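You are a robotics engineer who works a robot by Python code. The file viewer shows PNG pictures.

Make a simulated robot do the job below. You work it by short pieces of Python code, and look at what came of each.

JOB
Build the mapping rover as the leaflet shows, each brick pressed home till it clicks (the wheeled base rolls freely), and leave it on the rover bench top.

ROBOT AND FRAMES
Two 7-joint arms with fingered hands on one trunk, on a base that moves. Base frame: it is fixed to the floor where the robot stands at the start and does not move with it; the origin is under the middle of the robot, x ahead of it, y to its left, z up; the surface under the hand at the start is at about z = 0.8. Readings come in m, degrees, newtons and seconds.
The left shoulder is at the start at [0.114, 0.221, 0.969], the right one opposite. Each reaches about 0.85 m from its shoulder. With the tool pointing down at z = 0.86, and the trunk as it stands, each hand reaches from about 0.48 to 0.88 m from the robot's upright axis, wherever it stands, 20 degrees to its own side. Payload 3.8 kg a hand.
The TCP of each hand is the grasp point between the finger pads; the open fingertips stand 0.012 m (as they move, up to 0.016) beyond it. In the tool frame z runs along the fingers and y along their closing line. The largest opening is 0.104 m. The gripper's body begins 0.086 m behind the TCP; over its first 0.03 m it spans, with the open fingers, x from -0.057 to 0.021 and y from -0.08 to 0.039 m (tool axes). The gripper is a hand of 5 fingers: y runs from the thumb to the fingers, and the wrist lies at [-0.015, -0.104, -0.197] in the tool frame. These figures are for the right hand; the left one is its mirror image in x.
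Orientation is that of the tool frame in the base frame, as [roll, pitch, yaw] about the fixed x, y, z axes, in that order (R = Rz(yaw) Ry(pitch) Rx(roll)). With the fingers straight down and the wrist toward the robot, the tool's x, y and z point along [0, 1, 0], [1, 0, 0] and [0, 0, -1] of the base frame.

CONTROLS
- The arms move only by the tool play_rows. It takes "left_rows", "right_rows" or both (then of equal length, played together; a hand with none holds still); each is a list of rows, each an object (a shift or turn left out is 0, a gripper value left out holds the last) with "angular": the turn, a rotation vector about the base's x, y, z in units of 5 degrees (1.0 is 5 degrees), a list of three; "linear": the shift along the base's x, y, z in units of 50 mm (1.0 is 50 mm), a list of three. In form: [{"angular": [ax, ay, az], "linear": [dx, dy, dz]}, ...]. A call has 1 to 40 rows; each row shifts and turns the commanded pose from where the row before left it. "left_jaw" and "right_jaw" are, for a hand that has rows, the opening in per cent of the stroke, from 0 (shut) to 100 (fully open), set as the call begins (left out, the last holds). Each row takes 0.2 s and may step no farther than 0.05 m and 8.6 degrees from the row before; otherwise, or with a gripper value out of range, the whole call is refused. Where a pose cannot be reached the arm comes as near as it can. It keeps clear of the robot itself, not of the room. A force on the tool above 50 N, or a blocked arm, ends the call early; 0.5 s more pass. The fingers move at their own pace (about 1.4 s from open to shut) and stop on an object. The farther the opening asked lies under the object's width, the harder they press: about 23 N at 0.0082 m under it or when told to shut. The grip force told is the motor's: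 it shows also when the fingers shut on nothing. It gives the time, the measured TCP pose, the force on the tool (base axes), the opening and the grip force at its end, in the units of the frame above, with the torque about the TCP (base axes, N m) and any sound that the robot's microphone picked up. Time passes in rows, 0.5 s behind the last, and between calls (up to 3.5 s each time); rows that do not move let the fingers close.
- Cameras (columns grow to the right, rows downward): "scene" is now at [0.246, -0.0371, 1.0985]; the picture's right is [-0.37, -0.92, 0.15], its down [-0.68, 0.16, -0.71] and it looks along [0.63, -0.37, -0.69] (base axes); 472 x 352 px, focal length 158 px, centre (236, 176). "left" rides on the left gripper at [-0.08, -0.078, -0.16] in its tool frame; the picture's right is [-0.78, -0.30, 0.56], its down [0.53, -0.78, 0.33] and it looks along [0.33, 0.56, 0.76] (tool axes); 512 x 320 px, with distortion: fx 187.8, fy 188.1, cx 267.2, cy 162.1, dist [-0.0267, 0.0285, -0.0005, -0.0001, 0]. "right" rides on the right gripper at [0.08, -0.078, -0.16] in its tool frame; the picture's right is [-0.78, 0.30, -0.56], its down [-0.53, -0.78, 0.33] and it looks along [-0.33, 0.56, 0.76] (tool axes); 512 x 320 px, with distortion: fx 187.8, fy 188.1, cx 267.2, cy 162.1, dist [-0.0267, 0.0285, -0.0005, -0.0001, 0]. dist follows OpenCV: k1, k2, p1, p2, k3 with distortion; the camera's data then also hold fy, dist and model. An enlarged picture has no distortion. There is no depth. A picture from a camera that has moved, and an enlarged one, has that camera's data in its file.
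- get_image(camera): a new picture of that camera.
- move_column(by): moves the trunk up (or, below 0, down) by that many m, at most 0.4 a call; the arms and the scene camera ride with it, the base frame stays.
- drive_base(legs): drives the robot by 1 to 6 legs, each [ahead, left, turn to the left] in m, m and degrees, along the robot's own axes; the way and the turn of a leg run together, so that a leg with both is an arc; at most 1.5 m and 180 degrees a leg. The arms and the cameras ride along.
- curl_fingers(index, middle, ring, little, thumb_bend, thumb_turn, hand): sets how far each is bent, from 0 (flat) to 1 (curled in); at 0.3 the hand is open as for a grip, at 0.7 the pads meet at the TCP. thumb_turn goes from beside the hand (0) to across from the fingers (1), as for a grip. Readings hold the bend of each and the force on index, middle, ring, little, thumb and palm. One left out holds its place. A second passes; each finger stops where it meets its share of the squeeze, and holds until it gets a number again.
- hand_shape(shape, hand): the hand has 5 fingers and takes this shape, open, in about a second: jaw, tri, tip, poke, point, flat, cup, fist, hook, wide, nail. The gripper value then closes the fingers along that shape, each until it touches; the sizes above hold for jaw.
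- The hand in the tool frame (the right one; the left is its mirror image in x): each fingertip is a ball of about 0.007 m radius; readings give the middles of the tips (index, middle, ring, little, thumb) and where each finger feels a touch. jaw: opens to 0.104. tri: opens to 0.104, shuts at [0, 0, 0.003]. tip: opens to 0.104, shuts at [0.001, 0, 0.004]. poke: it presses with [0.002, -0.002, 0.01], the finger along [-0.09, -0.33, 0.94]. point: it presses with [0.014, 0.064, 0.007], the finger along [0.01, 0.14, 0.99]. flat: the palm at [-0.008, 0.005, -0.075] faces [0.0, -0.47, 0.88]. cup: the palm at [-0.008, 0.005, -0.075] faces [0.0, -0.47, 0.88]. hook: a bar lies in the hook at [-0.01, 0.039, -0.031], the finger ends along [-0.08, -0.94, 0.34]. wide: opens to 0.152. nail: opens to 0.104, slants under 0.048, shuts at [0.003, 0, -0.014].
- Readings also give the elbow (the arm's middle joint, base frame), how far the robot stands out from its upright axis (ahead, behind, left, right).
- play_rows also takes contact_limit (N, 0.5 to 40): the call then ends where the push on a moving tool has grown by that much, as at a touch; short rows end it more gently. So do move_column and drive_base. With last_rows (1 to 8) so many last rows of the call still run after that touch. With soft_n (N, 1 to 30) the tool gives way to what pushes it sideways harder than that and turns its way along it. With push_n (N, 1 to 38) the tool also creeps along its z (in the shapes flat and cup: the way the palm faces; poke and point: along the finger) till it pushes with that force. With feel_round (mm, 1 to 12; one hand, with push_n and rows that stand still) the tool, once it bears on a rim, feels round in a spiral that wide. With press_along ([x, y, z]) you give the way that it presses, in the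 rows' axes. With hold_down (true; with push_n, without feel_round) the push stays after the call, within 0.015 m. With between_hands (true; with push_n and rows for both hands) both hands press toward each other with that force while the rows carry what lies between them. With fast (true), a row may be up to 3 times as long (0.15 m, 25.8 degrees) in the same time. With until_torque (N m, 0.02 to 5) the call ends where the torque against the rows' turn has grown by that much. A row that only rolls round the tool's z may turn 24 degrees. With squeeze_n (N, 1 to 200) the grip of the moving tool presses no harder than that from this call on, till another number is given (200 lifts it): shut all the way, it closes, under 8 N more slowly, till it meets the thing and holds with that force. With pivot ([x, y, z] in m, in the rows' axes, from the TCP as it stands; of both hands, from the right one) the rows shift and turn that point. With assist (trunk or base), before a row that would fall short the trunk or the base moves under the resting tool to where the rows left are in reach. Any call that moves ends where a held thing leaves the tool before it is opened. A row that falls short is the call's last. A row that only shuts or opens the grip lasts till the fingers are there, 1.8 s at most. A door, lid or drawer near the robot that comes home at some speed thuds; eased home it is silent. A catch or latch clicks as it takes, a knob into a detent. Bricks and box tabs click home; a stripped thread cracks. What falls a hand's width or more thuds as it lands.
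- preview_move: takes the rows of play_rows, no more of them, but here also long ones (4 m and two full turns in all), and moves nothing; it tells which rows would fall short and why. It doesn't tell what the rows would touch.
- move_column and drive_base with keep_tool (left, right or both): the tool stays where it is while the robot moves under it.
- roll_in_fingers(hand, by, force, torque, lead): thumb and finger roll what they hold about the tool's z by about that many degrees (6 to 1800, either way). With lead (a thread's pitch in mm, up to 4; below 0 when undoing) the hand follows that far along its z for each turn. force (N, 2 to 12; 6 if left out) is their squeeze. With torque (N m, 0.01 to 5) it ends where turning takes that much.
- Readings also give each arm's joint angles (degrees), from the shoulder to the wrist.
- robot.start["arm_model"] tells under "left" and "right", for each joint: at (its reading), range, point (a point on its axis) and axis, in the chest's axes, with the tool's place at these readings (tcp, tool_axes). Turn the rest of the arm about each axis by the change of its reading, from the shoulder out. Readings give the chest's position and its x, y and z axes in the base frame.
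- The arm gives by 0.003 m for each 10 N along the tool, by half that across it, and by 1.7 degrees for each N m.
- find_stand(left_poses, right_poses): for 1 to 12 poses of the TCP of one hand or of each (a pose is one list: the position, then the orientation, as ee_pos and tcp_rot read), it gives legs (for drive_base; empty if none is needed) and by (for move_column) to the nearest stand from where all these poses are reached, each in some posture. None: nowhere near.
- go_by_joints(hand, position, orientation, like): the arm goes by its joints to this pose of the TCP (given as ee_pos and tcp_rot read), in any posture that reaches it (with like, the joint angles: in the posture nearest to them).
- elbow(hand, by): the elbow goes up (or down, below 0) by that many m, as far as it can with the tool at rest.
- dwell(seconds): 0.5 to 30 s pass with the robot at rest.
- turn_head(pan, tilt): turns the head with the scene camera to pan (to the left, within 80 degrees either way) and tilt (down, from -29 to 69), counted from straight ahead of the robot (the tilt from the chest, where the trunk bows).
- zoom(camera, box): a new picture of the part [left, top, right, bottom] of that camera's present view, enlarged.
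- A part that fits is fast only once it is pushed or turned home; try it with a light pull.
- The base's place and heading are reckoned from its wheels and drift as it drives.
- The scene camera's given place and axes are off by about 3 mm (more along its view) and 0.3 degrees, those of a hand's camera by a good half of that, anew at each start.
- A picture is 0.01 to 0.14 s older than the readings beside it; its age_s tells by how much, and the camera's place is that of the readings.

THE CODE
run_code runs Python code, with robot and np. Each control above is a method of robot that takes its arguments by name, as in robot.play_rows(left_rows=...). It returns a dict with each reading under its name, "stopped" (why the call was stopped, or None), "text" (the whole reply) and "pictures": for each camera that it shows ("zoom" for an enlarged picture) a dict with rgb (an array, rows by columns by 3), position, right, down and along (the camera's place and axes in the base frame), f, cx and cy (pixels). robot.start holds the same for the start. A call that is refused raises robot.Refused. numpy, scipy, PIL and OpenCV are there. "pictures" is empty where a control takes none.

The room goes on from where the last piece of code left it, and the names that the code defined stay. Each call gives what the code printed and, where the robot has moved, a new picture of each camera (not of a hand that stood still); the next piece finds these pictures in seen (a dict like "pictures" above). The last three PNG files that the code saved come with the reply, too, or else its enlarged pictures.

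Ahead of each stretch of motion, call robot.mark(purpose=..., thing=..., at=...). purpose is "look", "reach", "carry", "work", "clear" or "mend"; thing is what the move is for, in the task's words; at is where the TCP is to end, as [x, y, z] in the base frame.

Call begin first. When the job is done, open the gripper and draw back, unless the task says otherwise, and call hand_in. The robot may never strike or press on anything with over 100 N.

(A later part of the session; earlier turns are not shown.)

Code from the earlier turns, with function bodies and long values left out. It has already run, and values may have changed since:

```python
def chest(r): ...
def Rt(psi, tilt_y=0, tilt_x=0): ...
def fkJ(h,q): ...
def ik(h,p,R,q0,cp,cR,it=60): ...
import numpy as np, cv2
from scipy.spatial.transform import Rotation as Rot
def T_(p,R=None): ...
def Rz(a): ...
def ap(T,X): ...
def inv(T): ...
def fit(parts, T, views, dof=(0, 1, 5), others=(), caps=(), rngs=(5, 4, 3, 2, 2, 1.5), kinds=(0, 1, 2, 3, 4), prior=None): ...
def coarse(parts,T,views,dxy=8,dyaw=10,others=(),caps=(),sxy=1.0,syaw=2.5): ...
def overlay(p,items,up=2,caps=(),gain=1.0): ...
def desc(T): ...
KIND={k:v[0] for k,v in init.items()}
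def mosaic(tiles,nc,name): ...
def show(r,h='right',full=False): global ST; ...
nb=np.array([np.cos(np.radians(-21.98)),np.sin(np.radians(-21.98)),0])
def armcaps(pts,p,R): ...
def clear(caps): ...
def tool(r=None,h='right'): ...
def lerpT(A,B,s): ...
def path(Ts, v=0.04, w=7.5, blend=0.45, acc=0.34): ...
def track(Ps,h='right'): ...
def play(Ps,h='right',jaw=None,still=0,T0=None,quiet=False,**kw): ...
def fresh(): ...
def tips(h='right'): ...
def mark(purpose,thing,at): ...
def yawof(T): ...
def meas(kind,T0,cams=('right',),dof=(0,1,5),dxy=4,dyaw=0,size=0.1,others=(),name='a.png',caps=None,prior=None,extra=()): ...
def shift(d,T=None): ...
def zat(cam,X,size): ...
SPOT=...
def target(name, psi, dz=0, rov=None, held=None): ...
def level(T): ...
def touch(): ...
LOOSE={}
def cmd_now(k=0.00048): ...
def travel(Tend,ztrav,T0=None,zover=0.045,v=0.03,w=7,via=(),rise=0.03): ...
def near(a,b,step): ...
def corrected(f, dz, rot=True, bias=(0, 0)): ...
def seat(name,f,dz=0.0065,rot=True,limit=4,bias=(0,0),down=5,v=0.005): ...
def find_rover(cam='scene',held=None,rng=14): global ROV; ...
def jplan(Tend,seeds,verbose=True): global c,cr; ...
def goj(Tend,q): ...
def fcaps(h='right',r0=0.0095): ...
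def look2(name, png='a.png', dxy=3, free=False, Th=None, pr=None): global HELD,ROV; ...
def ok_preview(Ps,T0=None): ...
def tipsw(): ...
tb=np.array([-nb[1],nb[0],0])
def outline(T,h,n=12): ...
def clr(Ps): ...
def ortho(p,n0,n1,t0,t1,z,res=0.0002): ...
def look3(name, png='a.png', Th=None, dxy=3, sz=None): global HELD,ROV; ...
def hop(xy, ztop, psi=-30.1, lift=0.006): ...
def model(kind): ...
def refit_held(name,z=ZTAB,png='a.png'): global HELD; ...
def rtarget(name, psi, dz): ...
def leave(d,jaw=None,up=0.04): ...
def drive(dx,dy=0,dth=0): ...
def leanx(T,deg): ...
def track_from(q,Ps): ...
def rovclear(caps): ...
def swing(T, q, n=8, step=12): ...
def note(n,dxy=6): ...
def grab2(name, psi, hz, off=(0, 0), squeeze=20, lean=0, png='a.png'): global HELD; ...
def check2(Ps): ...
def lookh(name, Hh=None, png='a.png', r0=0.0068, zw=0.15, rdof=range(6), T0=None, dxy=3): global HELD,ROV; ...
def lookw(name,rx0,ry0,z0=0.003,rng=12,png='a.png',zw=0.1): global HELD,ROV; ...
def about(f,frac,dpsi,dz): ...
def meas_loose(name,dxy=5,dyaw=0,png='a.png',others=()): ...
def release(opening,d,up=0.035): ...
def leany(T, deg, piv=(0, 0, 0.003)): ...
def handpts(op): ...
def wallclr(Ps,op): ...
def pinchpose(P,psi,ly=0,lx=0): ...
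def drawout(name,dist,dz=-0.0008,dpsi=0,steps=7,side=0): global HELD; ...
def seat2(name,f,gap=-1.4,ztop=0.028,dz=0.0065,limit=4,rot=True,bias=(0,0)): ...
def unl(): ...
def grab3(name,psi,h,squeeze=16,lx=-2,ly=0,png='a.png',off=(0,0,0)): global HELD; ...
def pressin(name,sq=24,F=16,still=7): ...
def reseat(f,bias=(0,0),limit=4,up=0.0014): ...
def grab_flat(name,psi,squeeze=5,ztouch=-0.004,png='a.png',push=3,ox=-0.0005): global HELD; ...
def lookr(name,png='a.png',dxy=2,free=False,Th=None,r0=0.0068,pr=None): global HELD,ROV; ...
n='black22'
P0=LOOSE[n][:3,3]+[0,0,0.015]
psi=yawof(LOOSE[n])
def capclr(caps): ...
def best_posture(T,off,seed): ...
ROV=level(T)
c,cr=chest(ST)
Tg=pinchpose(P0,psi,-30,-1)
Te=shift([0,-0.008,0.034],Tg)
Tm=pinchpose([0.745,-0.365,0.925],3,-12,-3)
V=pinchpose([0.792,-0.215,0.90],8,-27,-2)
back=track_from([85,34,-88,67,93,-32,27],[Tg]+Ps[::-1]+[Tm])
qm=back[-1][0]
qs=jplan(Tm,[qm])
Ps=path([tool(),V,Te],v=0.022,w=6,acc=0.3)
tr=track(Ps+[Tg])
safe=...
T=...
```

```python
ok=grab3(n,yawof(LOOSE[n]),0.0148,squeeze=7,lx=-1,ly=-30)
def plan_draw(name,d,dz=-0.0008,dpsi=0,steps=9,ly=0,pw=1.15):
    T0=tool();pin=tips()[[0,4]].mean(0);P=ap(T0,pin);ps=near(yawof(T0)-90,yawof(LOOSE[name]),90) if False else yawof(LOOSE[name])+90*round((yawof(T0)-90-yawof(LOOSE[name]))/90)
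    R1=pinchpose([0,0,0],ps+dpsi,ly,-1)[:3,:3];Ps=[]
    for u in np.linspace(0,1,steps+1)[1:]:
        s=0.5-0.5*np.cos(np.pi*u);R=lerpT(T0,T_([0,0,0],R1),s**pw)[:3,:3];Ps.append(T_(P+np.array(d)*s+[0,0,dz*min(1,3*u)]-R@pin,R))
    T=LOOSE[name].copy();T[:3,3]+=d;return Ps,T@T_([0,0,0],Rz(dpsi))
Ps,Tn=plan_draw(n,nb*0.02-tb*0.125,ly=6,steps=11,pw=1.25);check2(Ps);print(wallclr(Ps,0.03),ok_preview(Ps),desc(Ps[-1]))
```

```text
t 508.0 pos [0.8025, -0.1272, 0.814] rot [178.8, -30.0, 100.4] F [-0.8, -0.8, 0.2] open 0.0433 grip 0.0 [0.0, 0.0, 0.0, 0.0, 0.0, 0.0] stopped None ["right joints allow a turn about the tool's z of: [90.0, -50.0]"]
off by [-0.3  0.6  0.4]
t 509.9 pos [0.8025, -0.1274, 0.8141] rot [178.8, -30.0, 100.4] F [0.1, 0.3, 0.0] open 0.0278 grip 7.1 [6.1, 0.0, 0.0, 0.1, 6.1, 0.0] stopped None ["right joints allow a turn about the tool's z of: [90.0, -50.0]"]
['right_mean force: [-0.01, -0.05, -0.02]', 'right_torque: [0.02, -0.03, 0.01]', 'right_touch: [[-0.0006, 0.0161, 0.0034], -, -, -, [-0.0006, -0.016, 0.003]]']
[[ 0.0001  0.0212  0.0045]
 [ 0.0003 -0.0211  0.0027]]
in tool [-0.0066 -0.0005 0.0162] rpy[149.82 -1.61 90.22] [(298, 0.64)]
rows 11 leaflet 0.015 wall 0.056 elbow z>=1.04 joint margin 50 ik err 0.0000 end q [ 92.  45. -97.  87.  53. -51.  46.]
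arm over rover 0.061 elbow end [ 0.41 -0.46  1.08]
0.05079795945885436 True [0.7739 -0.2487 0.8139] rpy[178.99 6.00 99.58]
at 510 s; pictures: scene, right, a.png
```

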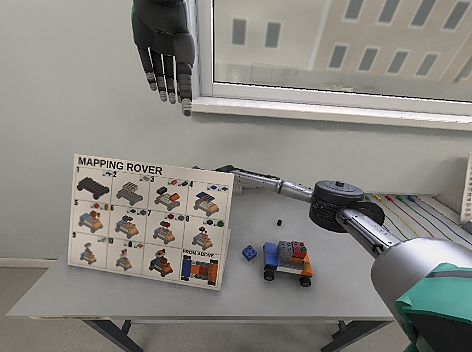

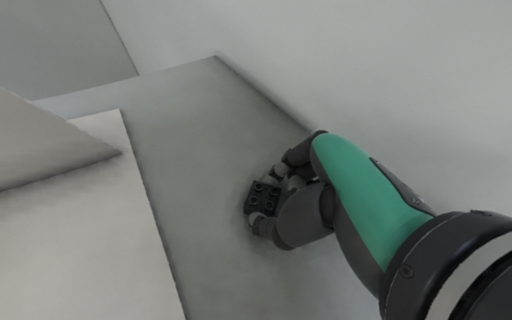

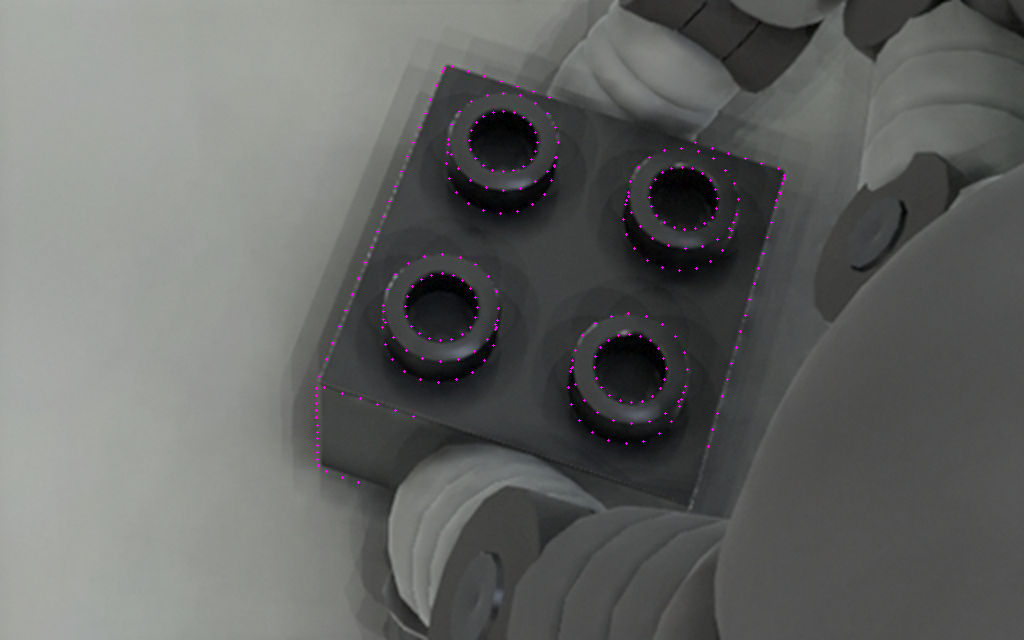

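```python
for dn,dt,ly,dpsi,pw in[(0.02,0.21,5,0,2.0),(0.02,0.25,5,0,2.0),(0.045,0.11,3,0,1.5),(0.05,0.10,3,-10,1.5),(0.015,0.26,6,0,1.6)]:
    Ps,Tn=plan_draw(n,nb*dn-tb*dt,ly=ly,steps=14,pw=pw,dpsi=dpsi);print(dn,dt,ly,dpsi,pw,'wall %.3f'%wallclr(Ps,0.03));check2(Ps)
```

```text
0.02 0.21 5 0 2.0 wall 0.047
rows 14 leaflet 0.050 wall 0.052 elbow z>=1.04 joint margin 50 ik err 0.0000 end q [ 88.  59. -92.  94.  56. -48.  38.]
arm over rover 0.061 elbow end [ 0.36 -0.51  1.08]
0.02 0.25 5 0 2.0 wall 0.047
rows 14 leaflet 0.050 wall 0.052 elbow z>=1.04 joint margin 48 ik err 0.0000 end q [ 86.  65. -90.  96.  58. -46.  33.]
arm over rover 0.061 elbow end [ 0.33 -0.53  1.08]
0.045 0.11 3 0 1.5 wall 0.030
rows 14 leaflet 0.043 wall 0.038 elbow z>=1.04 joint margin 52 ik err 0.0000 end q [ 92.  40. -95.  77.  60. -48.  40.]
arm over rover 0.061 elbow end [ 0.43 -0.44  1.08]
0.05 0.1 3 -10 1.5 wall 0.029
rows 14 leaflet 0.036 wall 0.035 elbow z>=1.04 joint margin 50 ik err 0.0000 end q [ 93.  36. -97.  75.  55. -53.  53.]
arm over rover 0.061 elbow end [ 0.44 -0.42  1.08]
0.015 0.26 6 0 1.6 wall 0.051
rows 14 leaflet 0.050 wall 0.055 elbow z>=1.04 joint margin 46 ik err 0.0000 end q [ 87.  67. -91.  98.  57. -46.  34.]
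arm over rover 0.061 elbow end [ 0.33 -0.53  1.08]
at 510 s; pictures: none, as the robot has not moved
```

```python
Ps,Tn=plan_draw(n,nb*0.02-tb*0.21,ly=6,steps=14,pw=2.0,dz=-0.0003)
mark('carry','black 2x2 brick',Ps[-1][:3,3])
if ok_preview(Ps):
    r=play(Ps,push_n=2.5,press_along=[0,0,-1]);touch();print(ST['right_joint angles'])
    HELD=inv(tool())@Tn
    fresh();Th,vw=meas(KIND[n],tool()@HELD,dof=range(6),dxy=4,dyaw=3,size=0.06,name='a.png',prior=np.array([0,0,.05,.003,.003,0]));HELD=inv(tool())@Th;print('in tool',desc(HELD),tips()[[0,4]])
```

```text
t 513.1 pos [0.7414, -0.3269, 0.8146] rot [178.9, 5.8, 99.9] F [-0.3, 1.0, 2.5] open 0.0278 grip 7.0 [6.8, 0.0, 0.0, 0.0, 6.4, 0.1] stopped None ["right joints allow a turn about the tool's z of: [140.0, -100.0]"]
['right_torque: [0.07, -0.03, -0.01]', 'right_touch: [[0.0003, 0.0162, 0.0037], -, -, -, [-0.001, -0.0162, 0.0034]]']
[84.9, 58.5, -87.7, 94.0, 54.4, -49.8, 36.3]
fit [0.7424 -0.3282 0.7969] rpy[-0.19 0.07 9.46] [(317, 0.8)]
in tool [0.0004 0.0004 0.0178] rpy[-174.40 -1.22 90.43] [[ 0.0001  0.0212  0.0045]
 [ 0.0003 -0.0211  0.0027]]
at 513 s; pictures: scene, right, a.png
```

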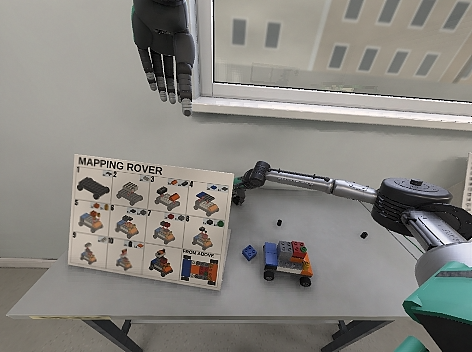

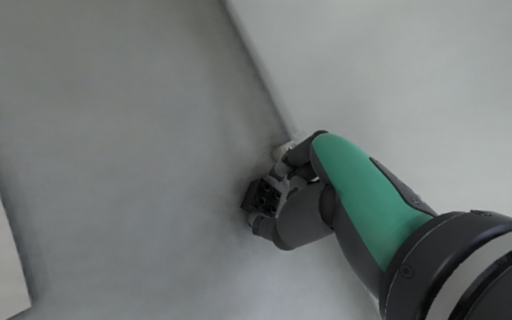

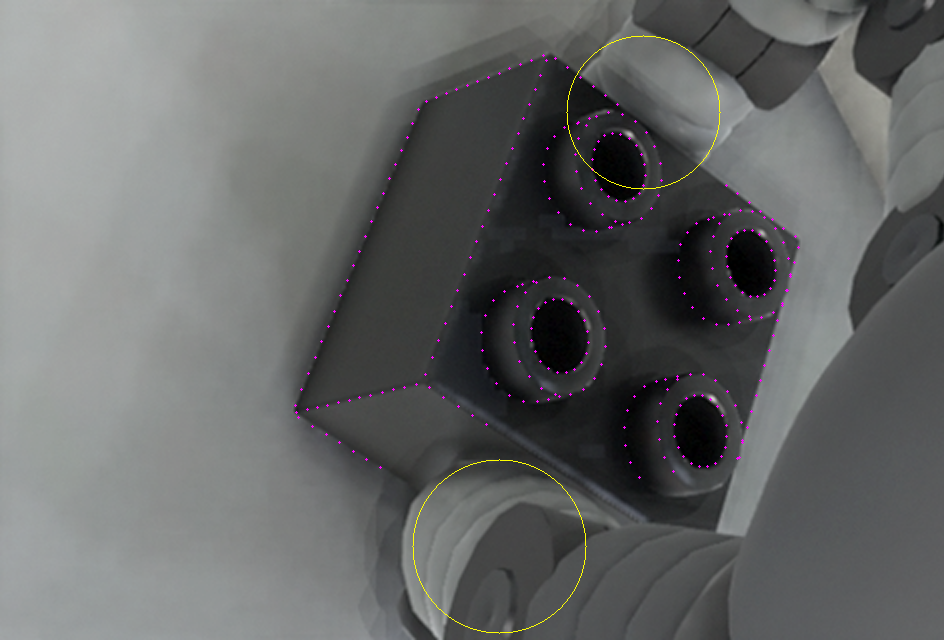

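```python
import inspect
names=['mark','path','travel','play','check','check2','tr_print','ok_preview','jplan','goj','track_from','rovclear','wallclr','cmd_now','unl','release','leave','drive','leanx','leany','pinchpose','plan_draw','grab2','grab3','grab_flat','refit_held','note','meas','meas_loose','find_rover','look2','lookr','lookw','look_free','target','rtarget','corrected','seat','seat2','aligned','pressin','heard','hop','let_go_over','press_top','off_flat','touch','fresh','zat','overlay','mosaic','gpose','tool','tips','tipsw','desc','level','shift','lerpT','Rt','T_','Txy']
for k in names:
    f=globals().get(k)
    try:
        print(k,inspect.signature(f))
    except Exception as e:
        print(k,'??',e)
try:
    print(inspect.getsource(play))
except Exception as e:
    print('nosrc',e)
print(ST.keys())
print(n, desc(tool()))
print(HELD)
print(ROV)
print({k:v for k,v in KIND.items()})
```

```text
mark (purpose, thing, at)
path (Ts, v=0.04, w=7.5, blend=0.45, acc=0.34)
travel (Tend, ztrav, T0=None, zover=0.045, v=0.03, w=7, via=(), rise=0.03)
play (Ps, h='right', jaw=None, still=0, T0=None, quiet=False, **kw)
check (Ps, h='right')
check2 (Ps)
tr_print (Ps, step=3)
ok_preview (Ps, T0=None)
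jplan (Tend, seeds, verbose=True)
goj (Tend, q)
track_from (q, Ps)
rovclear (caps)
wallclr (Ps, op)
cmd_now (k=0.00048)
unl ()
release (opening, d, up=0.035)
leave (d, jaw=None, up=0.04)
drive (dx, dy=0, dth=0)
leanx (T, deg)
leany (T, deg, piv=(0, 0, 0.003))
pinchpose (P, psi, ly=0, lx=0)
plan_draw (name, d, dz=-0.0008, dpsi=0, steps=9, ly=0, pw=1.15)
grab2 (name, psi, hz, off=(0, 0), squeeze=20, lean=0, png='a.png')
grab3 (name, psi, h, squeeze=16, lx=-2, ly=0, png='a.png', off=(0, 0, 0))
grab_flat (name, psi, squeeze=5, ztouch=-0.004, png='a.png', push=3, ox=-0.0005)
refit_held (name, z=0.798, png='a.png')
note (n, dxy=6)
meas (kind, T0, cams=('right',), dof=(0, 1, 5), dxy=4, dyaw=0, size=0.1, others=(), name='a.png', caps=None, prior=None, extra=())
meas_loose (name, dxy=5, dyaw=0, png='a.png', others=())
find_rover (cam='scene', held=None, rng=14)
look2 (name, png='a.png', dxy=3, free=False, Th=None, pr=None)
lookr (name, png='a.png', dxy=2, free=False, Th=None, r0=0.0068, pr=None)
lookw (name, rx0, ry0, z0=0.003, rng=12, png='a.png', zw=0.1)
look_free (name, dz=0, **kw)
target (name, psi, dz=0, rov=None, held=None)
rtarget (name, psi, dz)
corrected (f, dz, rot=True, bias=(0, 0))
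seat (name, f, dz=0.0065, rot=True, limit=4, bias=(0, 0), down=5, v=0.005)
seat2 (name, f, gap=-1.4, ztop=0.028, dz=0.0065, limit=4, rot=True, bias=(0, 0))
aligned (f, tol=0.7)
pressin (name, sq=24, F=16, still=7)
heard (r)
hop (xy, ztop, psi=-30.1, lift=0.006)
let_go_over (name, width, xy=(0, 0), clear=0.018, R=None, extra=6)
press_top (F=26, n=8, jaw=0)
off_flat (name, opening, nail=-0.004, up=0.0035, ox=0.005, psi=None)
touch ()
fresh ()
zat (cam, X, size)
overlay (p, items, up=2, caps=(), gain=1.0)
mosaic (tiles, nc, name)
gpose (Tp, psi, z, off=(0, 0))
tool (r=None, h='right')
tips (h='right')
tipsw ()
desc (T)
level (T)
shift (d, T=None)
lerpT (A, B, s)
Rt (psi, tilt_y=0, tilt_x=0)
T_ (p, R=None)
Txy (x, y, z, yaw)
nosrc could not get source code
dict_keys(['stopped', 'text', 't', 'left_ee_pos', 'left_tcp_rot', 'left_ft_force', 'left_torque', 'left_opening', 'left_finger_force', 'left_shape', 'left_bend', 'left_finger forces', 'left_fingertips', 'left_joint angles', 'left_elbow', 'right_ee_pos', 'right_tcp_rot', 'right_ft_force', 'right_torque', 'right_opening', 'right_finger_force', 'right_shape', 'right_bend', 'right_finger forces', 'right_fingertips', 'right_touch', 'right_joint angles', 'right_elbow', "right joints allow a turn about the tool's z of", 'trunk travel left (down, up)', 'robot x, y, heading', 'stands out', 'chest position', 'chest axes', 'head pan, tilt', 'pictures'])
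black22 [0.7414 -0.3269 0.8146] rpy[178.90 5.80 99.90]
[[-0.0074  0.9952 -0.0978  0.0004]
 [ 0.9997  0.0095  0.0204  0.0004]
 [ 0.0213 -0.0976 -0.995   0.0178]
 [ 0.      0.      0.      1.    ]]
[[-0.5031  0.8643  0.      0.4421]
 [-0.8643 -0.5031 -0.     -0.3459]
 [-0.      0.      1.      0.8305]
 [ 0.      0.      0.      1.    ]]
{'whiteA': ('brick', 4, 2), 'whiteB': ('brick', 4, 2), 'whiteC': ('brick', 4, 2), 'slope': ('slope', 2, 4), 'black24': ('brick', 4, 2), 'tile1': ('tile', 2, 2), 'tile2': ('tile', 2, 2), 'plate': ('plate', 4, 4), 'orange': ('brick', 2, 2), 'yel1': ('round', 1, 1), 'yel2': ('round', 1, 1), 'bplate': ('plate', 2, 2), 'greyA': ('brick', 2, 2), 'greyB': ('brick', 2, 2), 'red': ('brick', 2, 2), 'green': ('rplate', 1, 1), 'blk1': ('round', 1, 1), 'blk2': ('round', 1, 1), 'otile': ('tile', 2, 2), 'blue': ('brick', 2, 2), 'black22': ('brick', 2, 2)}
at 513 s; pictures: none, as the robot has not moved
```

```python
import dis,sys
print(sys.version, play.__code__.co_filename)
def mini(f):
    # compact listing of my own helper's bytecode
    out=[];line=None;cur=[]
    for i in dis.get_instructions(f):
        ln=i.positions.lineno if getattr(i,'positions',None) else i.starts_line
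        if ln is not None and ln!=line:
            if cur: out.append(' '.join(cur))
            cur=[];line=ln
        if i.opname in('RESUME','PUSH_NULL','PRECALL','CACHE','COPY_FREE_VARS','MAKE_CELL','POP_TOP','EXTENDED_ARG','NOP'): continue
        a=i.argrepr.replace('NULL + ','').replace('NULL|self + ','.').replace(' + NULL|self','').replace(' + NULL','')
        if i.opname.startswith('STORE'): cur.append('->'+a)
        elif i.opname.startswith('LOAD_ATTR') or i.opname=='LOAD_METHOD': cur.append('.'+a.lstrip('.'))
        elif i.opname.startswith('LOAD'): cur.append(a if 'code object' not in a else '<fn>')
        elif i.opname.startswith('CALL'): cur.append('()%s'%i.arg)
        elif i.opname in('BINARY_OP','COMPARE_OP'): cur.append(a)
        elif i.opname=='BINARY_SUBSCR': cur.append('[]')
        elif i.opname=='KW_NAMES': cur.append('kw'+str(f.__code__.co_consts[i.arg]))
        else: cur.append(i.opname.lower().replace('build_','b').replace('pop_jump_','j').replace('forward_','')+(str(i.arg) if i.opname.startswith('BUILD') else ''))
    out.append(' '.join(cur))
    print('##',f.__name__);print('\n'.join(out))
for f in [play,travel,seat2,target,corrected,pressin,drive,cmd_now,unl,note]: mini(f)
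```

```text
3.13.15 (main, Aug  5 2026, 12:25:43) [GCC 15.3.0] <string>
## play
rows_of T0 jif_not_none tool h ('h',) ()1 jump_forward T0 Ps ()2 STILL blist1 still * + ->rows
h '_rows' + rows bmap1 ->a
jaw jif_none float np .clip jaw 0 100 ()3 ()1 a, h '_jaw' + ->
robot .play_rows () bmap0 a dict_merge kw dict_merge ()1 ->r show r, h ()2 upd r ()1 r return_value
## travel
T0 jif_not_none tool ()0 jump_forward T0 ->T0
T0 .copy ()0 ->A max ztrav, T0 (2, 3) [] 0.005 + ()2 A (2, 3) ->
Tend .copy ()0 ->B max Tend (2, 3) [] zover + len via ()1 to_bool jif_true ztrav jump_forward 0 ()2 B (2, 3) ->
T0 blist1 A (2, 3) [] T0 (2, 3) [] - 0.012 bool(>) jif_false A blist1 jump_forward blist0 + list via ()1 + B, Tend blist2 + ->W
path W, v w 0.42 0.22 ('v', 'w', 'blend', 'acc') ()5 return_value
## seat2
corrected f min ztop, f 2 [] 0.001 * 0.002 - ()2 rot, gap bias 1 [] btuple2 ()4 ->H0 corrected f, dz 0.002 + rot, gap bias 1 [] btuple2 ()4 ->H1 corrected f, dz rot, bias ()4 ->H
path tool ()0 H0, H1 H blist4 0.005 0.6 0.3 ('v', 'acc', 'blend') ()4 H blist1 + range 1 5 ()2 get_iter i swap blist0 swap get_iter for_iter ->i shift 0 0 -0.0015 i * blist3 H ()2 list_append jump_backward end_for swap ->i + ->Ps
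play Ps, limit ('contact_limit',) ()2 ->r touch ()0 r return_value swap
swap ->i reraise
## target
rov jif_not_none ROV jump_forward rov ->rov, held jif_not_none HELD jump_forward held ->held
sym KIND name [] ()1 get_iter a swap blist0 swap get_iter for_iter ->a, rov SPOT name [] @ T_ 0 0 dz blist3 Rz a ()1 ()2 @ inv held ()1 @ list_append jump_backward end_for ->c ->a
min c psi btuple1 <fn> make_function set_function_attribute ('key',) ()2 return_value swap
swap ->a reraise
## corrected
ROV None 3 bslice2 None 3 bslice2 btuple2 [] ->R tool ()0 HELD @ ->Th, Th None 3 bslice2 3 btuple2 [] ->c
Rot .from_rotvec R unary_negative np .radians f 3 None binary_slice rot True is_op jif_false 1 jump_forward np .array rot ()1 * ()1 @ ()1 .as_matrix ()0 ->dR
T_ c, R np .r_ np .array bias ()1 0.001 * f None 2 binary_slice 0.001 * - dz, f 2 [] 0.001 * - btuple2 [] @ + dR ()2 T_ c unary_negative ()1 @ ->M
M tool ()0 @ return_value
## pressin
play blist0 still 0 sq, F blist0 (0, 0, -1) list_extend ('still', 'jaw', 'squeeze_n', 'push_n', 'press_along') ()6 ->r touch ()0 print heard r ()1 to_bool jif_false 'CLICK' jump_forward 'no click' ()1 heard r ()1 return_value
## drive
robot .drive_base float dx ()1 float dy ()1 float dth ()1 blist3 blist1 ('legs',) ()1 ->r show r ()1 upd r ()1 print r 'robot x, y, heading' [] r 'stands out' [] ()2 r return_value
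## cmd_now
ST 'right_ft_force' [] 2 [] ->F shift 0 0 F 3 bool(>) jif_false k unary_negative F * blist3 ()1 return_value 0 blist3 ()1 return_value
## unl
cmd_now ()0 ->Tc tool ()0 ->T0
ST 'right_ft_force' [] 2 [] 3 bool(>) jif_false play path Tc shift blist0 (0, 0, 0.0002) list_extend T0 ()2 blist2 0.005 0.7 ('v', 'acc') ()3 Tc ('T0',) ()2 return_const return_const
## note
KIND n [] ->k zat 'right' LOOSE n [] None 3 bslice2 3 btuple2 [] blist0 (0, 0, 0.008) list_extend + max k 1 None binary_slice ()1 2 bool(>) jif_false 0.1 jump_forward 0.07 ()3 ->p fcaps ()0 ->caps
coarse k LOOSE n [] p blist1 dxy, k 1 [] 1 bool(==) jif_false 0 jump_forward 3 () caps ()7 0 [] ->T fit k, T p blist1 k 1 [] 1 bool(==) jif_false (0, 1) jump_forward (0, 1, 5) caps ('dof', 'caps') ()5 unpack_sequence ->T1, i1 ->_ print n desc T1 ()1 i1 ()3 T1 LOOSE n -> return_const
at 513 s; pictures: none, as the robot has not moved
```

```python
for f in [check2,ok_preview,look2,find_rover,leave,release,grab3,plan_draw,refit_held,seat]: mini(f)
print(ST['right_ft_force'],ST['right_opening'],ST['right_finger forces'],ST['right_touch'])
T0=cmd_now()
A=T0.copy();A[2,3]=0.865
V=T_([0.64,-0.41,0.945],Rt(-3))
M1=T_([0.565,-0.42,0.975],Rt(-15))
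Ps=path([T0,A,V,M1],v=0.03,w=6,blend=0.42,acc=0.22)
print(len(Ps)); ok_preview(Ps,T0); check2(Ps)
```

```text
## check2
check Ps ()1 track Ps ()1 ->tr print 'arm over rover %.3f' min <fn> make_function zip tr, Ps ()2 get_iter ()0 ()1 % 'elbow end' tr -1 [] 3 [] 3 [] .round 2 ()1 ()3 return_const
## ok_preview
robot .preview_move rows_of T0 jif_not_none tool ()0 jump_forward T0 Ps ()2 ('right_rows',) ()1 ->r 'every row is in reach' r 'text' [] contains_op ->good
good to_bool jif_true print 'preview:' r 'text' [] ()2
good return_value
## look2
fresh ()0 KIND name [] ->k fcaps ()0 ->caps, Th jif_not_none tool ()0 HELD @ jump_forward Th ->Th
meas_rover 'scene' k, Th btuple2 dxy 1 + level ROV ()1 ('dxy', 'T0') ()4 unpack_sequence ->Ts, is_ ->vs_, cs
meas_rover 'right' k, Th btuple2 dxy 1 + Ts ('dxy', 'T0') ()4 unpack_sequence ->Tr, ir ->vw, _
free to_bool jif_false Tr inv level ROV ()1 ()1 @ Th @ ->Th
BUILT get_iter a b swap blist0 swap get_iter for_iter unpack_sequence ->a ->b a Tr b @ btuple2 list_append jump_backward end_for ->oth ->a ->b max k 1 None binary_slice ()1 2 bool(>) jif_false 0.1 jump_forward 0.06 ->sz
zat 'right' Th None 3 bslice2 3 btuple2 [] 0 0 model k ()1 'h' [] 0.6 * blist3 + sz ()3 ->ph movecam zat 'scene' Th None 3 bslice2 3 btuple2 [] 0.08 ()3 Tr inv Ts ()1 @ ()2 ->ps
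k 1 [] 1 bool(==) jif_false range 5 ()1 jump_forward range 6 ()1 ->dof pr jif_not_none np .array blist0 (0, 0, 0.03, 0.015, 0.015, 0) list_extend ()1 jump_forward pr ->pr
coarse k, Th ph blist1 2 k 1 [] 1 bool(==) jif_false 0 jump_forward 2 oth caps 0.5 1 ('sxy', 'syaw') ()9 0 [] ->T1
fit k T1 ph blist1 dof caps oth pr ('dof', 'caps', 'others', 'prior') ()7 unpack_sequence ->T1 ->i1 ->_
fit k T1 ph ps blist2 dof caps oth pr (3, 2, 2, 1.5) ('dof', 'caps', 'others', 'prior', 'rngs') ()8 unpack_sequence ->T2 ->i2 ->_
relerr name, Tr T1 ()3 ->e1 relerr name, Tr T2 ()3 ->e
k 1 [] 1 bool(==) jif_false 0 copy e 5 -> e1 5 ->
inv tool ()0 ()1 T2 @ ->H2
print 'held' desc H2 ()1 'slid' np .round H2 None 3 bslice2 3 btuple2 [] HELD None 3 bslice2 3 btuple2 [] - 1000.0 * 1 ()2 '| rover' desc Tr ()1 ir, is_ 'scene-hand' np .round Ts None 3 bslice2 3 btuple2 [] Tr None 3 bslice2 3 btuple2 [] - 1000.0 * 1 ()2 ()10
print 'err hand' np .round e1 2 ()2 i1 '\nerr both' np .round e 2 ()2 i2 ()6
H2 ->HELD Tr ->ROV
png to_bool jif_false
pj ps T2 None 3 bslice2 3 btuple2 [] ()2 3 * .astype int ()1 unpack_sequence ->u ->v np .pad overlay ps k T2 btuple2 blist1 oth + 3 caps handcaps ()0 + 1.4 ()5 ((500, 500), (500, 500), (0, 0)) ()2 v 500 + 300 - v 500 + 300 + bslice2 u 500 + 400 - u 500 + 400 + bslice2 btuple2 [] ->im
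mosaic overlay ph k T2 btuple2 blist1 oth + 2 caps 1.3 ()5 20 620 bslice2 112 912 bslice2 btuple2 [] im blist2 2 png ()3
e return_value swap
swap ->b ->a reraise
## find_rover
rover_views cam ()1 ->vw fcaps ()0 ->caps, held to_bool jif_false held blist1 jump_forward blist0 ->oth
level ROV ()1 ->T0, cam 'scene' bool(==) jif_false 0.8303 jump_forward T0 (2, 3) [] T0 (2, 3) -> (-9, None) ->best
np .arange rng unary_negative rng 0.1 + 4 ()3 get_iter for_iter ->dx
coarse BUILT T0 T_ dx 0.001 * 0 0 blist3 ()1 @ vw 2 1 oth, caps 1 ('syaw',) ()8 unpack_sequence ->T, s
s, best 0 [] bool(>) jif_true jump_backward s, T btuple2 ->best jump_backward
end_for
meas_rover cam, held 0 best 1 [] vw ('dxy', 'T0', 'vw') ()5 unpack_sequence ->T, info ->vw, caps print 'rover' cam desc T ()1 info 'moved' np .round inv level ROV ()1 ()1 T @ None 3 bslice2 3 btuple2 [] 1000.0 * 1 ()2 ()6
T, vw caps btuple3 return_value
## leave
cmd_now ()0 ->Tc tool ()0 ->T0 shift blist0 (0, 0, 0.002) list_extend T0 ()2 ->A
play path Tc, A blist2 0.008 0.7 ('v', 'acc') ()3 path A shift 0 0 min up, d 2 [] ()2 blist3 T0 ()2 shift d, T0 ()2 blist3 0.025 0.4 ('v', 'acc') ()3 + Tc, jaw ('T0', 'jaw') ()3 return_value
## release
cmd_now ()0 ->Tc tool ()0 ->T0
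ST 'right_ft_force' [] 2 [] 3 bool(>) jif_false play path Tc shift blist0 (0, 0, 0.0002) list_extend T0 ()2 blist2 0.005 0.7 ('v', 'acc') ()3 Tc ('T0',) ()2
tool ()0 ->T0 play T0, T0 blist2 path T0 shift 0 0 up blist3 T0 ()2 shift d, T0 ()2 blist3 0.022 0.25 0.4 ('v', 'acc', 'blend') ()4 + opening 104 / 100 * ('jaw',) ()2 return_value
## grab3
pinchpose LOOSE name [] None 3 bslice2 3 btuple2 [] 0 0 h blist3 + np .array off ()1 + psi, ly lx ()4 ->Tg
play path tool ()0 shift blist0 (0, 0, 0.016) list_extend Tg ()2 Tg blist3 0.008 0.45 ('v', 'acc') ()3 4 ('contact_limit',) ()2 ->r
r 'stopped' [] to_bool jif_false return_const
Tg None 3 bslice2 3 btuple2 [] tool ()0 None 3 bslice2 3 btuple2 [] - ->d print 'off by' np .round d 1000.0 * 1 ()2 ()2
play np .abs d ()1 .max ()0 0.0015 bool(>) jif_false shift d 0.25 * ()1 blist1 jump_forward tool ()0 blist1 0 squeeze 2 ('jaw', 'squeeze_n', 'still') ()4 ->r touch ()0 print tips ()0 0 4 blist2 [] ()1
fresh ()0 inv tool ()0 ()1 LOOSE name [] @ ->HELD refit_held name LOOSE name [] (2, 3) [] png ()3 return_const
## plan_draw
tool ()0 ->T0 tips ()0 0 4 blist2 [] .mean 0 ()1 ->pin ap T0, pin ()2 ->P yawof LOOSE name [] ()1 90 round yawof T0 ()1 90 - yawof LOOSE name [] ()1 - 90 / ()1 * + ->ps
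pinchpose blist0 (0, 0, 0) list_extend ps, dpsi + ly -1 ()4 None 3 bslice2 None 3 bslice2 btuple2 [] ->R1 blist0 ->Ps
np .linspace 0 1 steps 1 + ()3 1 None binary_slice get_iter for_iter ->u
0.5 0.5 np .cos np .pi u * ()1 * - ->s lerpT T0 T_ blist0 (0, 0, 0) list_extend R1 ()2 s, pw ** ()3 None 3 bslice2 None 3 bslice2 btuple2 [] ->R, Ps .append T_ P np .array d ()1 s * + 0 0 dz min 1 3 u * ()2 * blist3 + R, pin @ - R ()2 ()1 jump_backward
end_for
LOOSE name [] .copy ()0 ->T T None 3 bslice2 3 btuple2 copy copy [] d += swap swap -> Ps T T_ blist0 (0, 0, 0) list_extend Rz dpsi ()1 ()2 @ btuple2 return_value
## refit_held
KIND name [] ->k tool ()0 HELD @ ->T Txy T (0, 3) [] T (1, 3) [] z yawof T ()1 ()4 ->T zat 'right' T None 3 bslice2 3 btuple2 [] blist0 (0, 0, 0.01) list_extend + 0.06 ()3 ->p fcaps ()0 ->caps
coarse k, T p blist1 3 0 () caps 0.5 ('sxy',) ()8 0 [] ->T
fit k, T p blist1 k 1 [] 1 bool(==) jif_false (0, 1, 3, 4) jump_forward (0, 1, 3, 4, 5) caps np .array blist0 (0, 0, 0, 0.05, 0.05, 0) list_extend ()1 ('dof', 'caps', 'prior') ()6 unpack_sequence ->T, i ->_ inv tool ()0 ()1 T @ ->HELD print 'in tool' desc HELD ()1 i ()3
png to_bool jif_false Image .fromarray overlay p, k T btuple2 blist1 2 caps 1.3 ()5 ()1 .save png ()1 return_const return_const
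## seat
corrected f, dz rot, bias ()4 ->H
path tool ()0 H blist2 v 0.6 ('v', 'acc') ()3 H blist1 + range 1 down 1 + ()2 get_iter i swap blist0 swap get_iter for_iter ->i shift 0 0 -0.0015 i * blist3 H ()2 list_append jump_backward end_for swap ->i + ->Ps
play Ps, limit ('contact_limit',) ()2 ->r touch ()0 r return_value swap
swap ->i reraise
[-0.3, 1.0, 2.5] 0.0278 [6.8, 0.0, 0.0, 0.0, 6.4, 0.1] [[0.0003, 0.0162, 0.0037], None, None, None, [-0.001, -0.0162, 0.0034]]
13
rows 13 leaflet 0.036 wall 0.066 elbow z>=1.07 joint margin 12 ik err 0.0000 end q [ 98.  98. -77. 132.  69. -74.  52.]
arm over rover 0.090 elbow end [ 0.18 -0.57  1.12]
at 513 s; pictures: scene
```

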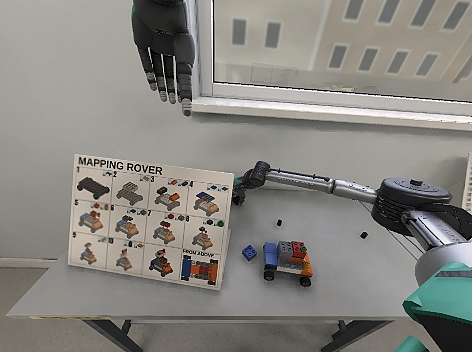

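```python
mark('carry','black 2x2 brick',M1[:3,3])
T0=cmd_now()
r=play([T0],still=1,T0=T0,jaw=0,squeeze_n=16); touch()
T0=cmd_now()
A=T0.copy();A[2,3]=0.865
Ps=path([T0,A,V,M1],v=0.03,w=6,blend=0.42,acc=0.22)
r=play(Ps,T0=T0); touch()
```

```text
t 513.8 pos [0.7411, -0.3271, 0.8144] rot [178.9, 5.9, 99.8] F [-0.3, 1.2, 2.6] open 0.027 grip 15.9 [14.6, 0.1, 0.1, 0.0, 14.3, 0.1] stopped None ["right joints allow a turn about the tool's z of: [140.0, -100.0]"]
['right_mean force: [0.15, 0.99, 2.63]', 'right_torque: [0.04, 0.03, 0.0]', 'right_touch: [[0.0001, 0.0159, 0.0035], -, -, -, [-0.0009, -0.015, 0.0029]]']
t 516.9 pos [0.5662, -0.4206, 0.9745] rot [-179.8, 0.3, 74.9] F [-0.1, -0.2, 0.0] open 0.0267 grip 16.2 [14.6, 0.0, 0.0, 0.1, 14.7, 0.0] stopped None ["right joints allow a turn about the tool's z of: [130.0, -210.0]"]
['right_torque: [0.0, -0.01, 0.01]', 'right_touch: [[-0.0002, 0.0164, 0.0045], -, -, -, [-0.0012, -0.0152, 0.0033]]']
at 517 s; pictures: scene, right
```

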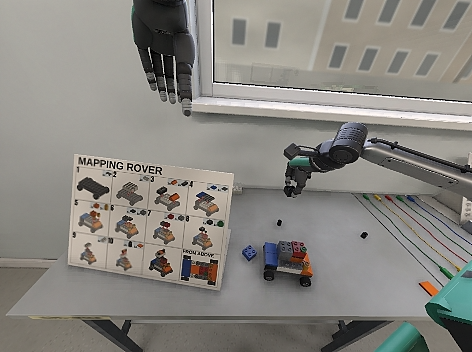

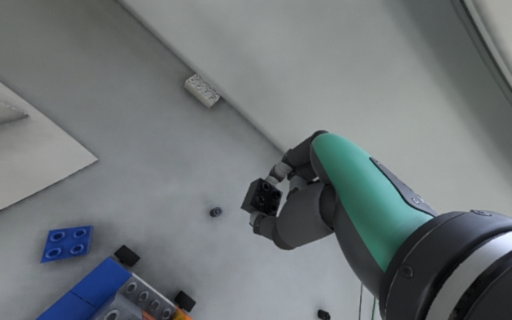

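```python
def remeasure(name,png='a.png',rng=(0,-3.5,-7,3.5)):
    global HELD
    k=KIND[name]; fresh(); caps=fcaps()
    Th=tool()@HELD
    p=zat('right',Th[:3,3]+[0,0,0.01],0.06 if max(k[1:])<=2 else 0.1)
    res=[]
    pin=tips()[[0,4]].mean(0)
    for a in rng:
        M=T_(pin)@T_([0,0,0],Rot.from_euler('y',a,degrees=True).as_matrix())@T_(-pin)
        T=tool()@M@HELD
        T=coarse(k,T,[p],2,0,(),caps,sxy=0.5)[0]
        T,i,_=fit(k,T,[p],dof=range(6),caps=caps,prior=np.array([0,0,.05,.004,.004,0]))
        res.append((T,i)); print(a,desc(inv(tool())@T),i)
    return res,p,caps
res,p,caps=remeasure(n)
print(desc(HELD))
mosaic([overlay(p,[(KIND[n],T)],2,caps,2.0)[20:620,112:912] for T,i in res[:2]],2,'a.png')
```

```text
0 [-0.0011 0.0010 0.0184] rpy[-175.27 -0.44 90.04] [(300, 0.33)]
-3.5 [-0.0013 0.0009 0.0177] rpy[179.71 -0.91 90.69] [(315, 0.81)]
-7 [-0.0013 0.0009 0.0177] rpy[179.71 -0.91 90.69] [(315, 0.81)]
3.5 [-0.0005 0.0008 0.0181] rpy[-172.04 -0.52 90.28] [(297, 0.28)]
[0.0004 0.0004 0.0178] rpy[-174.40 -1.22 90.43]
at 517 s; pictures: a.png
```

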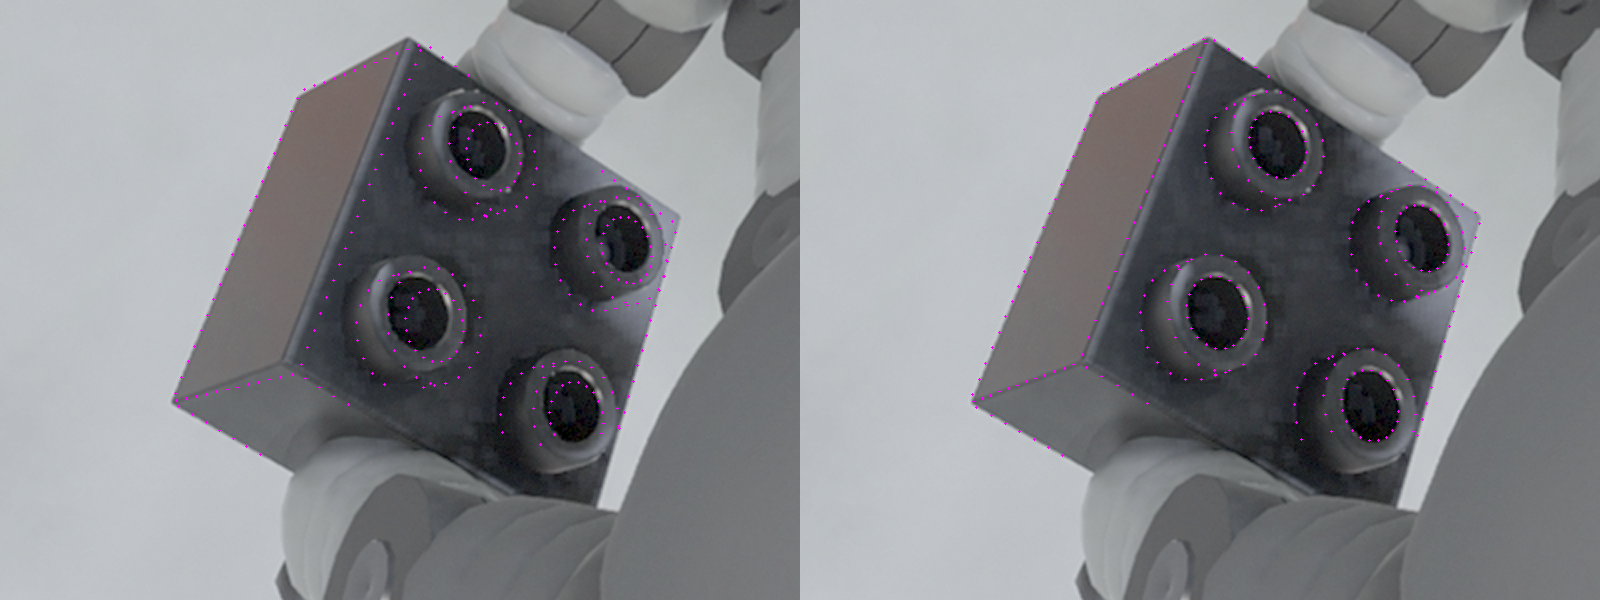

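```python
HELD=inv(tool())@res[1][0]
mark('carry','black 2x2 brick',tool()[:3,3]+[-0.13,0,0])
r=drive(-0.13)
T,vw,caps=find_rover(held=(KIND[n],tool()@HELD)); ROV=T
Tg=target(n,-30,0.017); print(desc(Tg))
Ps=travel(Tg,0.97,zover=0.04,v=0.022,w=6); print(len(Ps)); ok_preview(Ps); check2(Ps)
```

```text
t 518.8 pos [0.4376, -0.4199, 0.9744] rot [-179.7, 0.2, 75.1] F [1.2, 0.4, -0.5] open 0.0267 grip 15.8 [14.7, 0.0, 0.0, 0.0, 14.6, 0.1] stopped None []
[-0.0085, -0.0535, 0.1] [0.569, 0.324, 0.334, 0.582]
rover scene [0.4427 -0.3467 0.8291] rpy[-0.18 -0.08 -120.36] [(658, 0.91)] moved [ 0.4  0.9 -1.5]
[0.4507 -0.3313 0.9278] rpy[179.27 -0.20 60.34]
10
rows 10 leaflet 0.119 wall 0.316 elbow z>=1.10 joint margin 9 ik err 0.0000 end q [ 89.  77. -77. 135.  52. -91.  86.]
arm over rover 0.172 elbow end [ 0.15 -0.55  1.1 ]
at 519 s; pictures: scene, right, left, 1440_zoom.png
```

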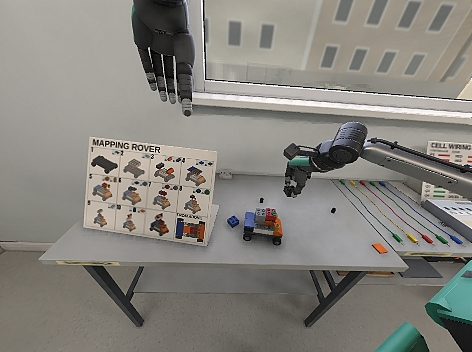

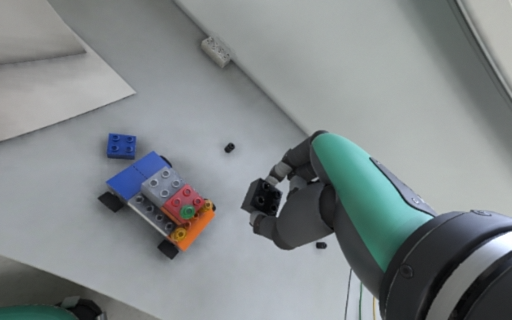

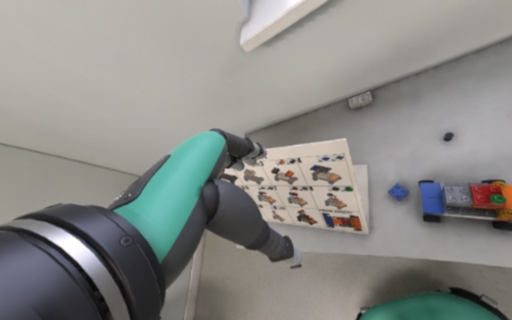

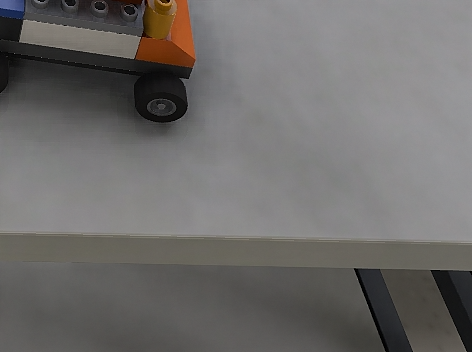

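```python
ROV=level(ROV); ROV[2,3]=0.8300
Tg=target(n,-30,0.017)@np.eye(4)
Tg=shift(ROV[:3,0]*-0.001,Tg)
Ps=travel(Tg,0.97,zover=0.035,v=0.022,w=6)
mark('carry','black 2x2 brick',Tg[:3,3])
r=play(Ps); 
PR=np.array([0,0,.03,.004,.004,0])
f=look2(n,pr=PR)
print({k:(np.round(SPOT[k][:3,3],4),round(yawof(SPOT[k]))) for k in SPOT})
```

```text
t 521.1 pos [0.449, -0.33, 0.9286] rot [178.9, 0.0, 60.6] F [-0.2, -0.2, 0.2] open 0.0267 grip 16.2 [14.7, 0.0, 0.1, 0.1, 14.7, 0.0] stopped None ["right joints allow a turn about the tool's z of: [90.0, -240.0]"]
held [-0.0009 0.0004 0.0171] rpy[179.66 -1.40 90.52] slid [ 0.4 -0.5 -0.7] | rover [0.4401 -0.3456 0.8291] rpy[-0.17 0.08 -120.13] [(1089, 0.65), (826, 0.71), (954, 0.69)] [(2362, 0.8)] scene-hand [ 1.7 -0.2  1.4]
err hand [-0.94  0.64 18.    0.06 -0.46  0.26] [(315, 0.83)] 
err both [-1.16  0.36 18.38 -0.12 -0.41  0.22] [(316, 0.83), (124, 0.92)]
{'whiteA': (array([0.   , 0.016, 0.   ]), 0), 'whiteC': (array([ 0.   , -0.016,  0.   ]), 0), 'black24': (array([-0.048,  0.   ,  0.   ]), 90), 'slope': (array([0.048, 0.   , 0.   ]), 0), 'tile1': (array([-0.048 ,  0.016 ,  0.0192]), 0), 'tile2': (array([-0.048 , -0.016 ,  0.0192]), 0), 'plate': (array([0.    , 0.    , 0.0192]), 0), 'yel1': (array([0.04  , 0.024 , 0.0192]), 0), 'yel2': (array([ 0.04  , -0.024 ,  0.0192]), 0), 'orange': (array([0.016 , 0.    , 0.0256]), 0), 'bplate': (array([0.016 , 0.    , 0.0448]), 0), 'greyB': (array([-0.016 ,  0.    ,  0.0256]), 0), 'greyA': (array([-0.016 ,  0.    ,  0.0448]), 0), 'red': (array([0.016 , 0.    , 0.0512]), 0), 'green': (array([ 0.024 , -0.008 ,  0.0704]), 0), 'black22': (array([-0.016,  0.   ,  0.064]), 0), 'whiteB': (array([-0.016 ,  0.    ,  0.0832]), 90), 'otile': (array([-0.016 ,  0.    ,  0.1024]), 0), 'blk1': (array([-0.008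 ,  0.024 ,  0.1024]), 0), 'blk2': (array([-0.008 , -0.024 ,  0.1024]), 0)}
at 521 s; pictures: scene, right, a.png
```

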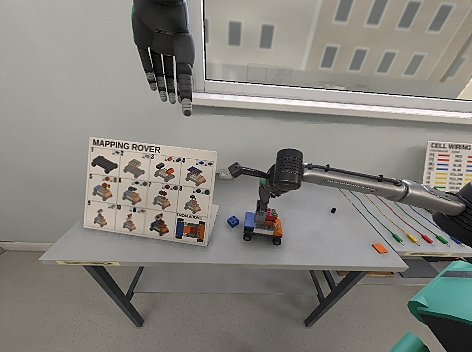

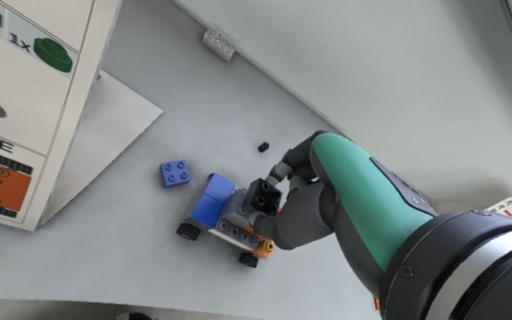

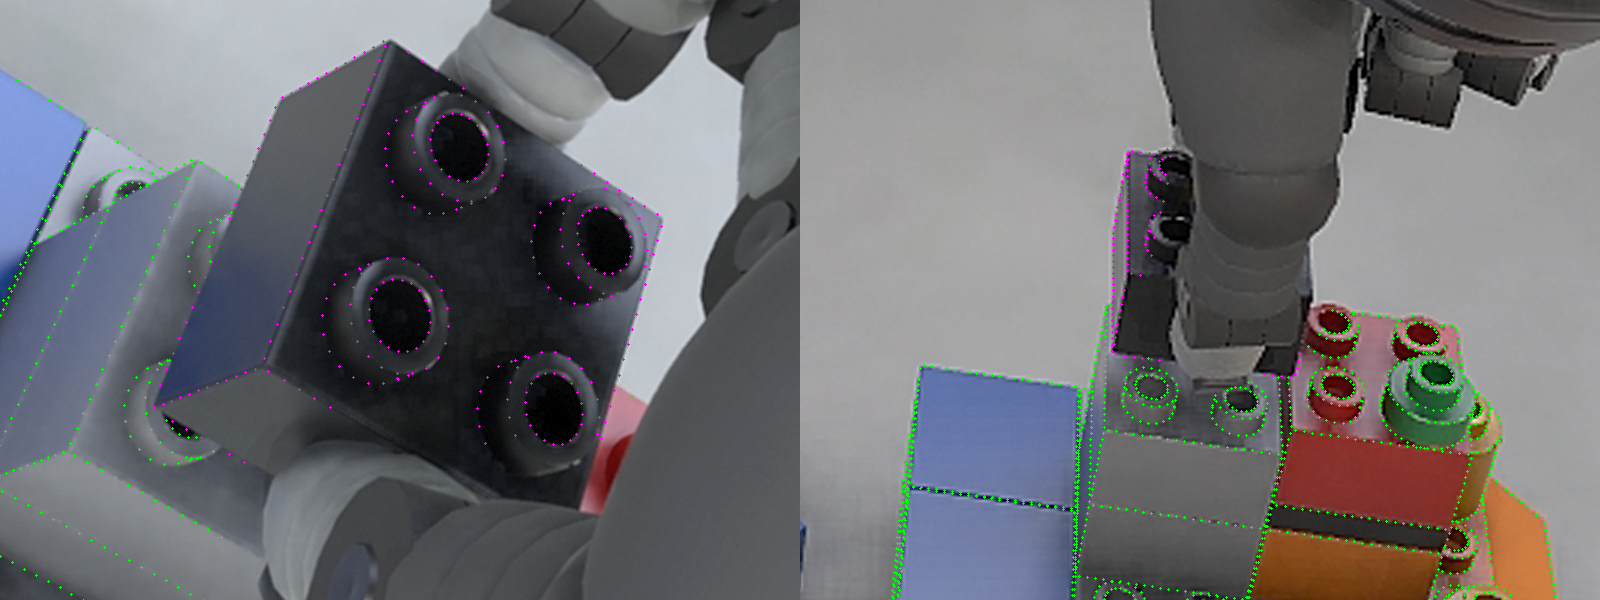

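```python
mark('carry','black 2x2 brick',target(n,-30,0.003)[:3,3])
r=seat2(n,f,gap=-1.0,ztop=0.013,dz=0.005,bias=(-0.25,0))
f=look2(n,pr=PR)
```

```text
t 523.5 pos [0.4496, -0.3315, 0.9136] rot [179.1, -0.5, 59.9] F [0.2, -0.2, 1.4] open 0.027 grip 16.0 [14.7, 0.0, 0.0, 0.0, 15.0, 0.1] stopped stopped in row 9 (right hand): the force on the tool changed by as much as was asked; the commanded pose now lies on the row's line, as far along as the tool got ["right joints allow a turn about the tool's z of: [90.0, -250.0]", "stopped in row 9 (right hand): the force on the tool changed by as much as was asked; the commanded pose now lies on the row's line, as far along as the tool got"]
['right_torque: [0.01, 0.02, -0.02]', 'right_touch: [[0.0013, 0.0159, 0.0034], -, -, -, [0.0009, -0.0163, 0.0033]]']
held [-0.0002 0.0002 0.0173] rpy[179.35 -1.02 89.86] slid [ 0.7 -0.1  0.3] | rover [0.4418 -0.3451 0.8291] rpy[-0.36 0.19 -120.17] [(1034, 0.7), (688, 0.73), (842, 0.71)] [(2219, 0.81)] scene-hand [0.6 0.6 1.6]
err hand [ 0.05 -0.09  3.27  0.18 -0.36  0.18] [(318, 0.77)] 
err both [ 0.12  0.02  3.12  0.25 -0.34  0.21] [(318, 0.77), (123, 0.85)]
at 524 s; pictures: scene, right, a.png
```

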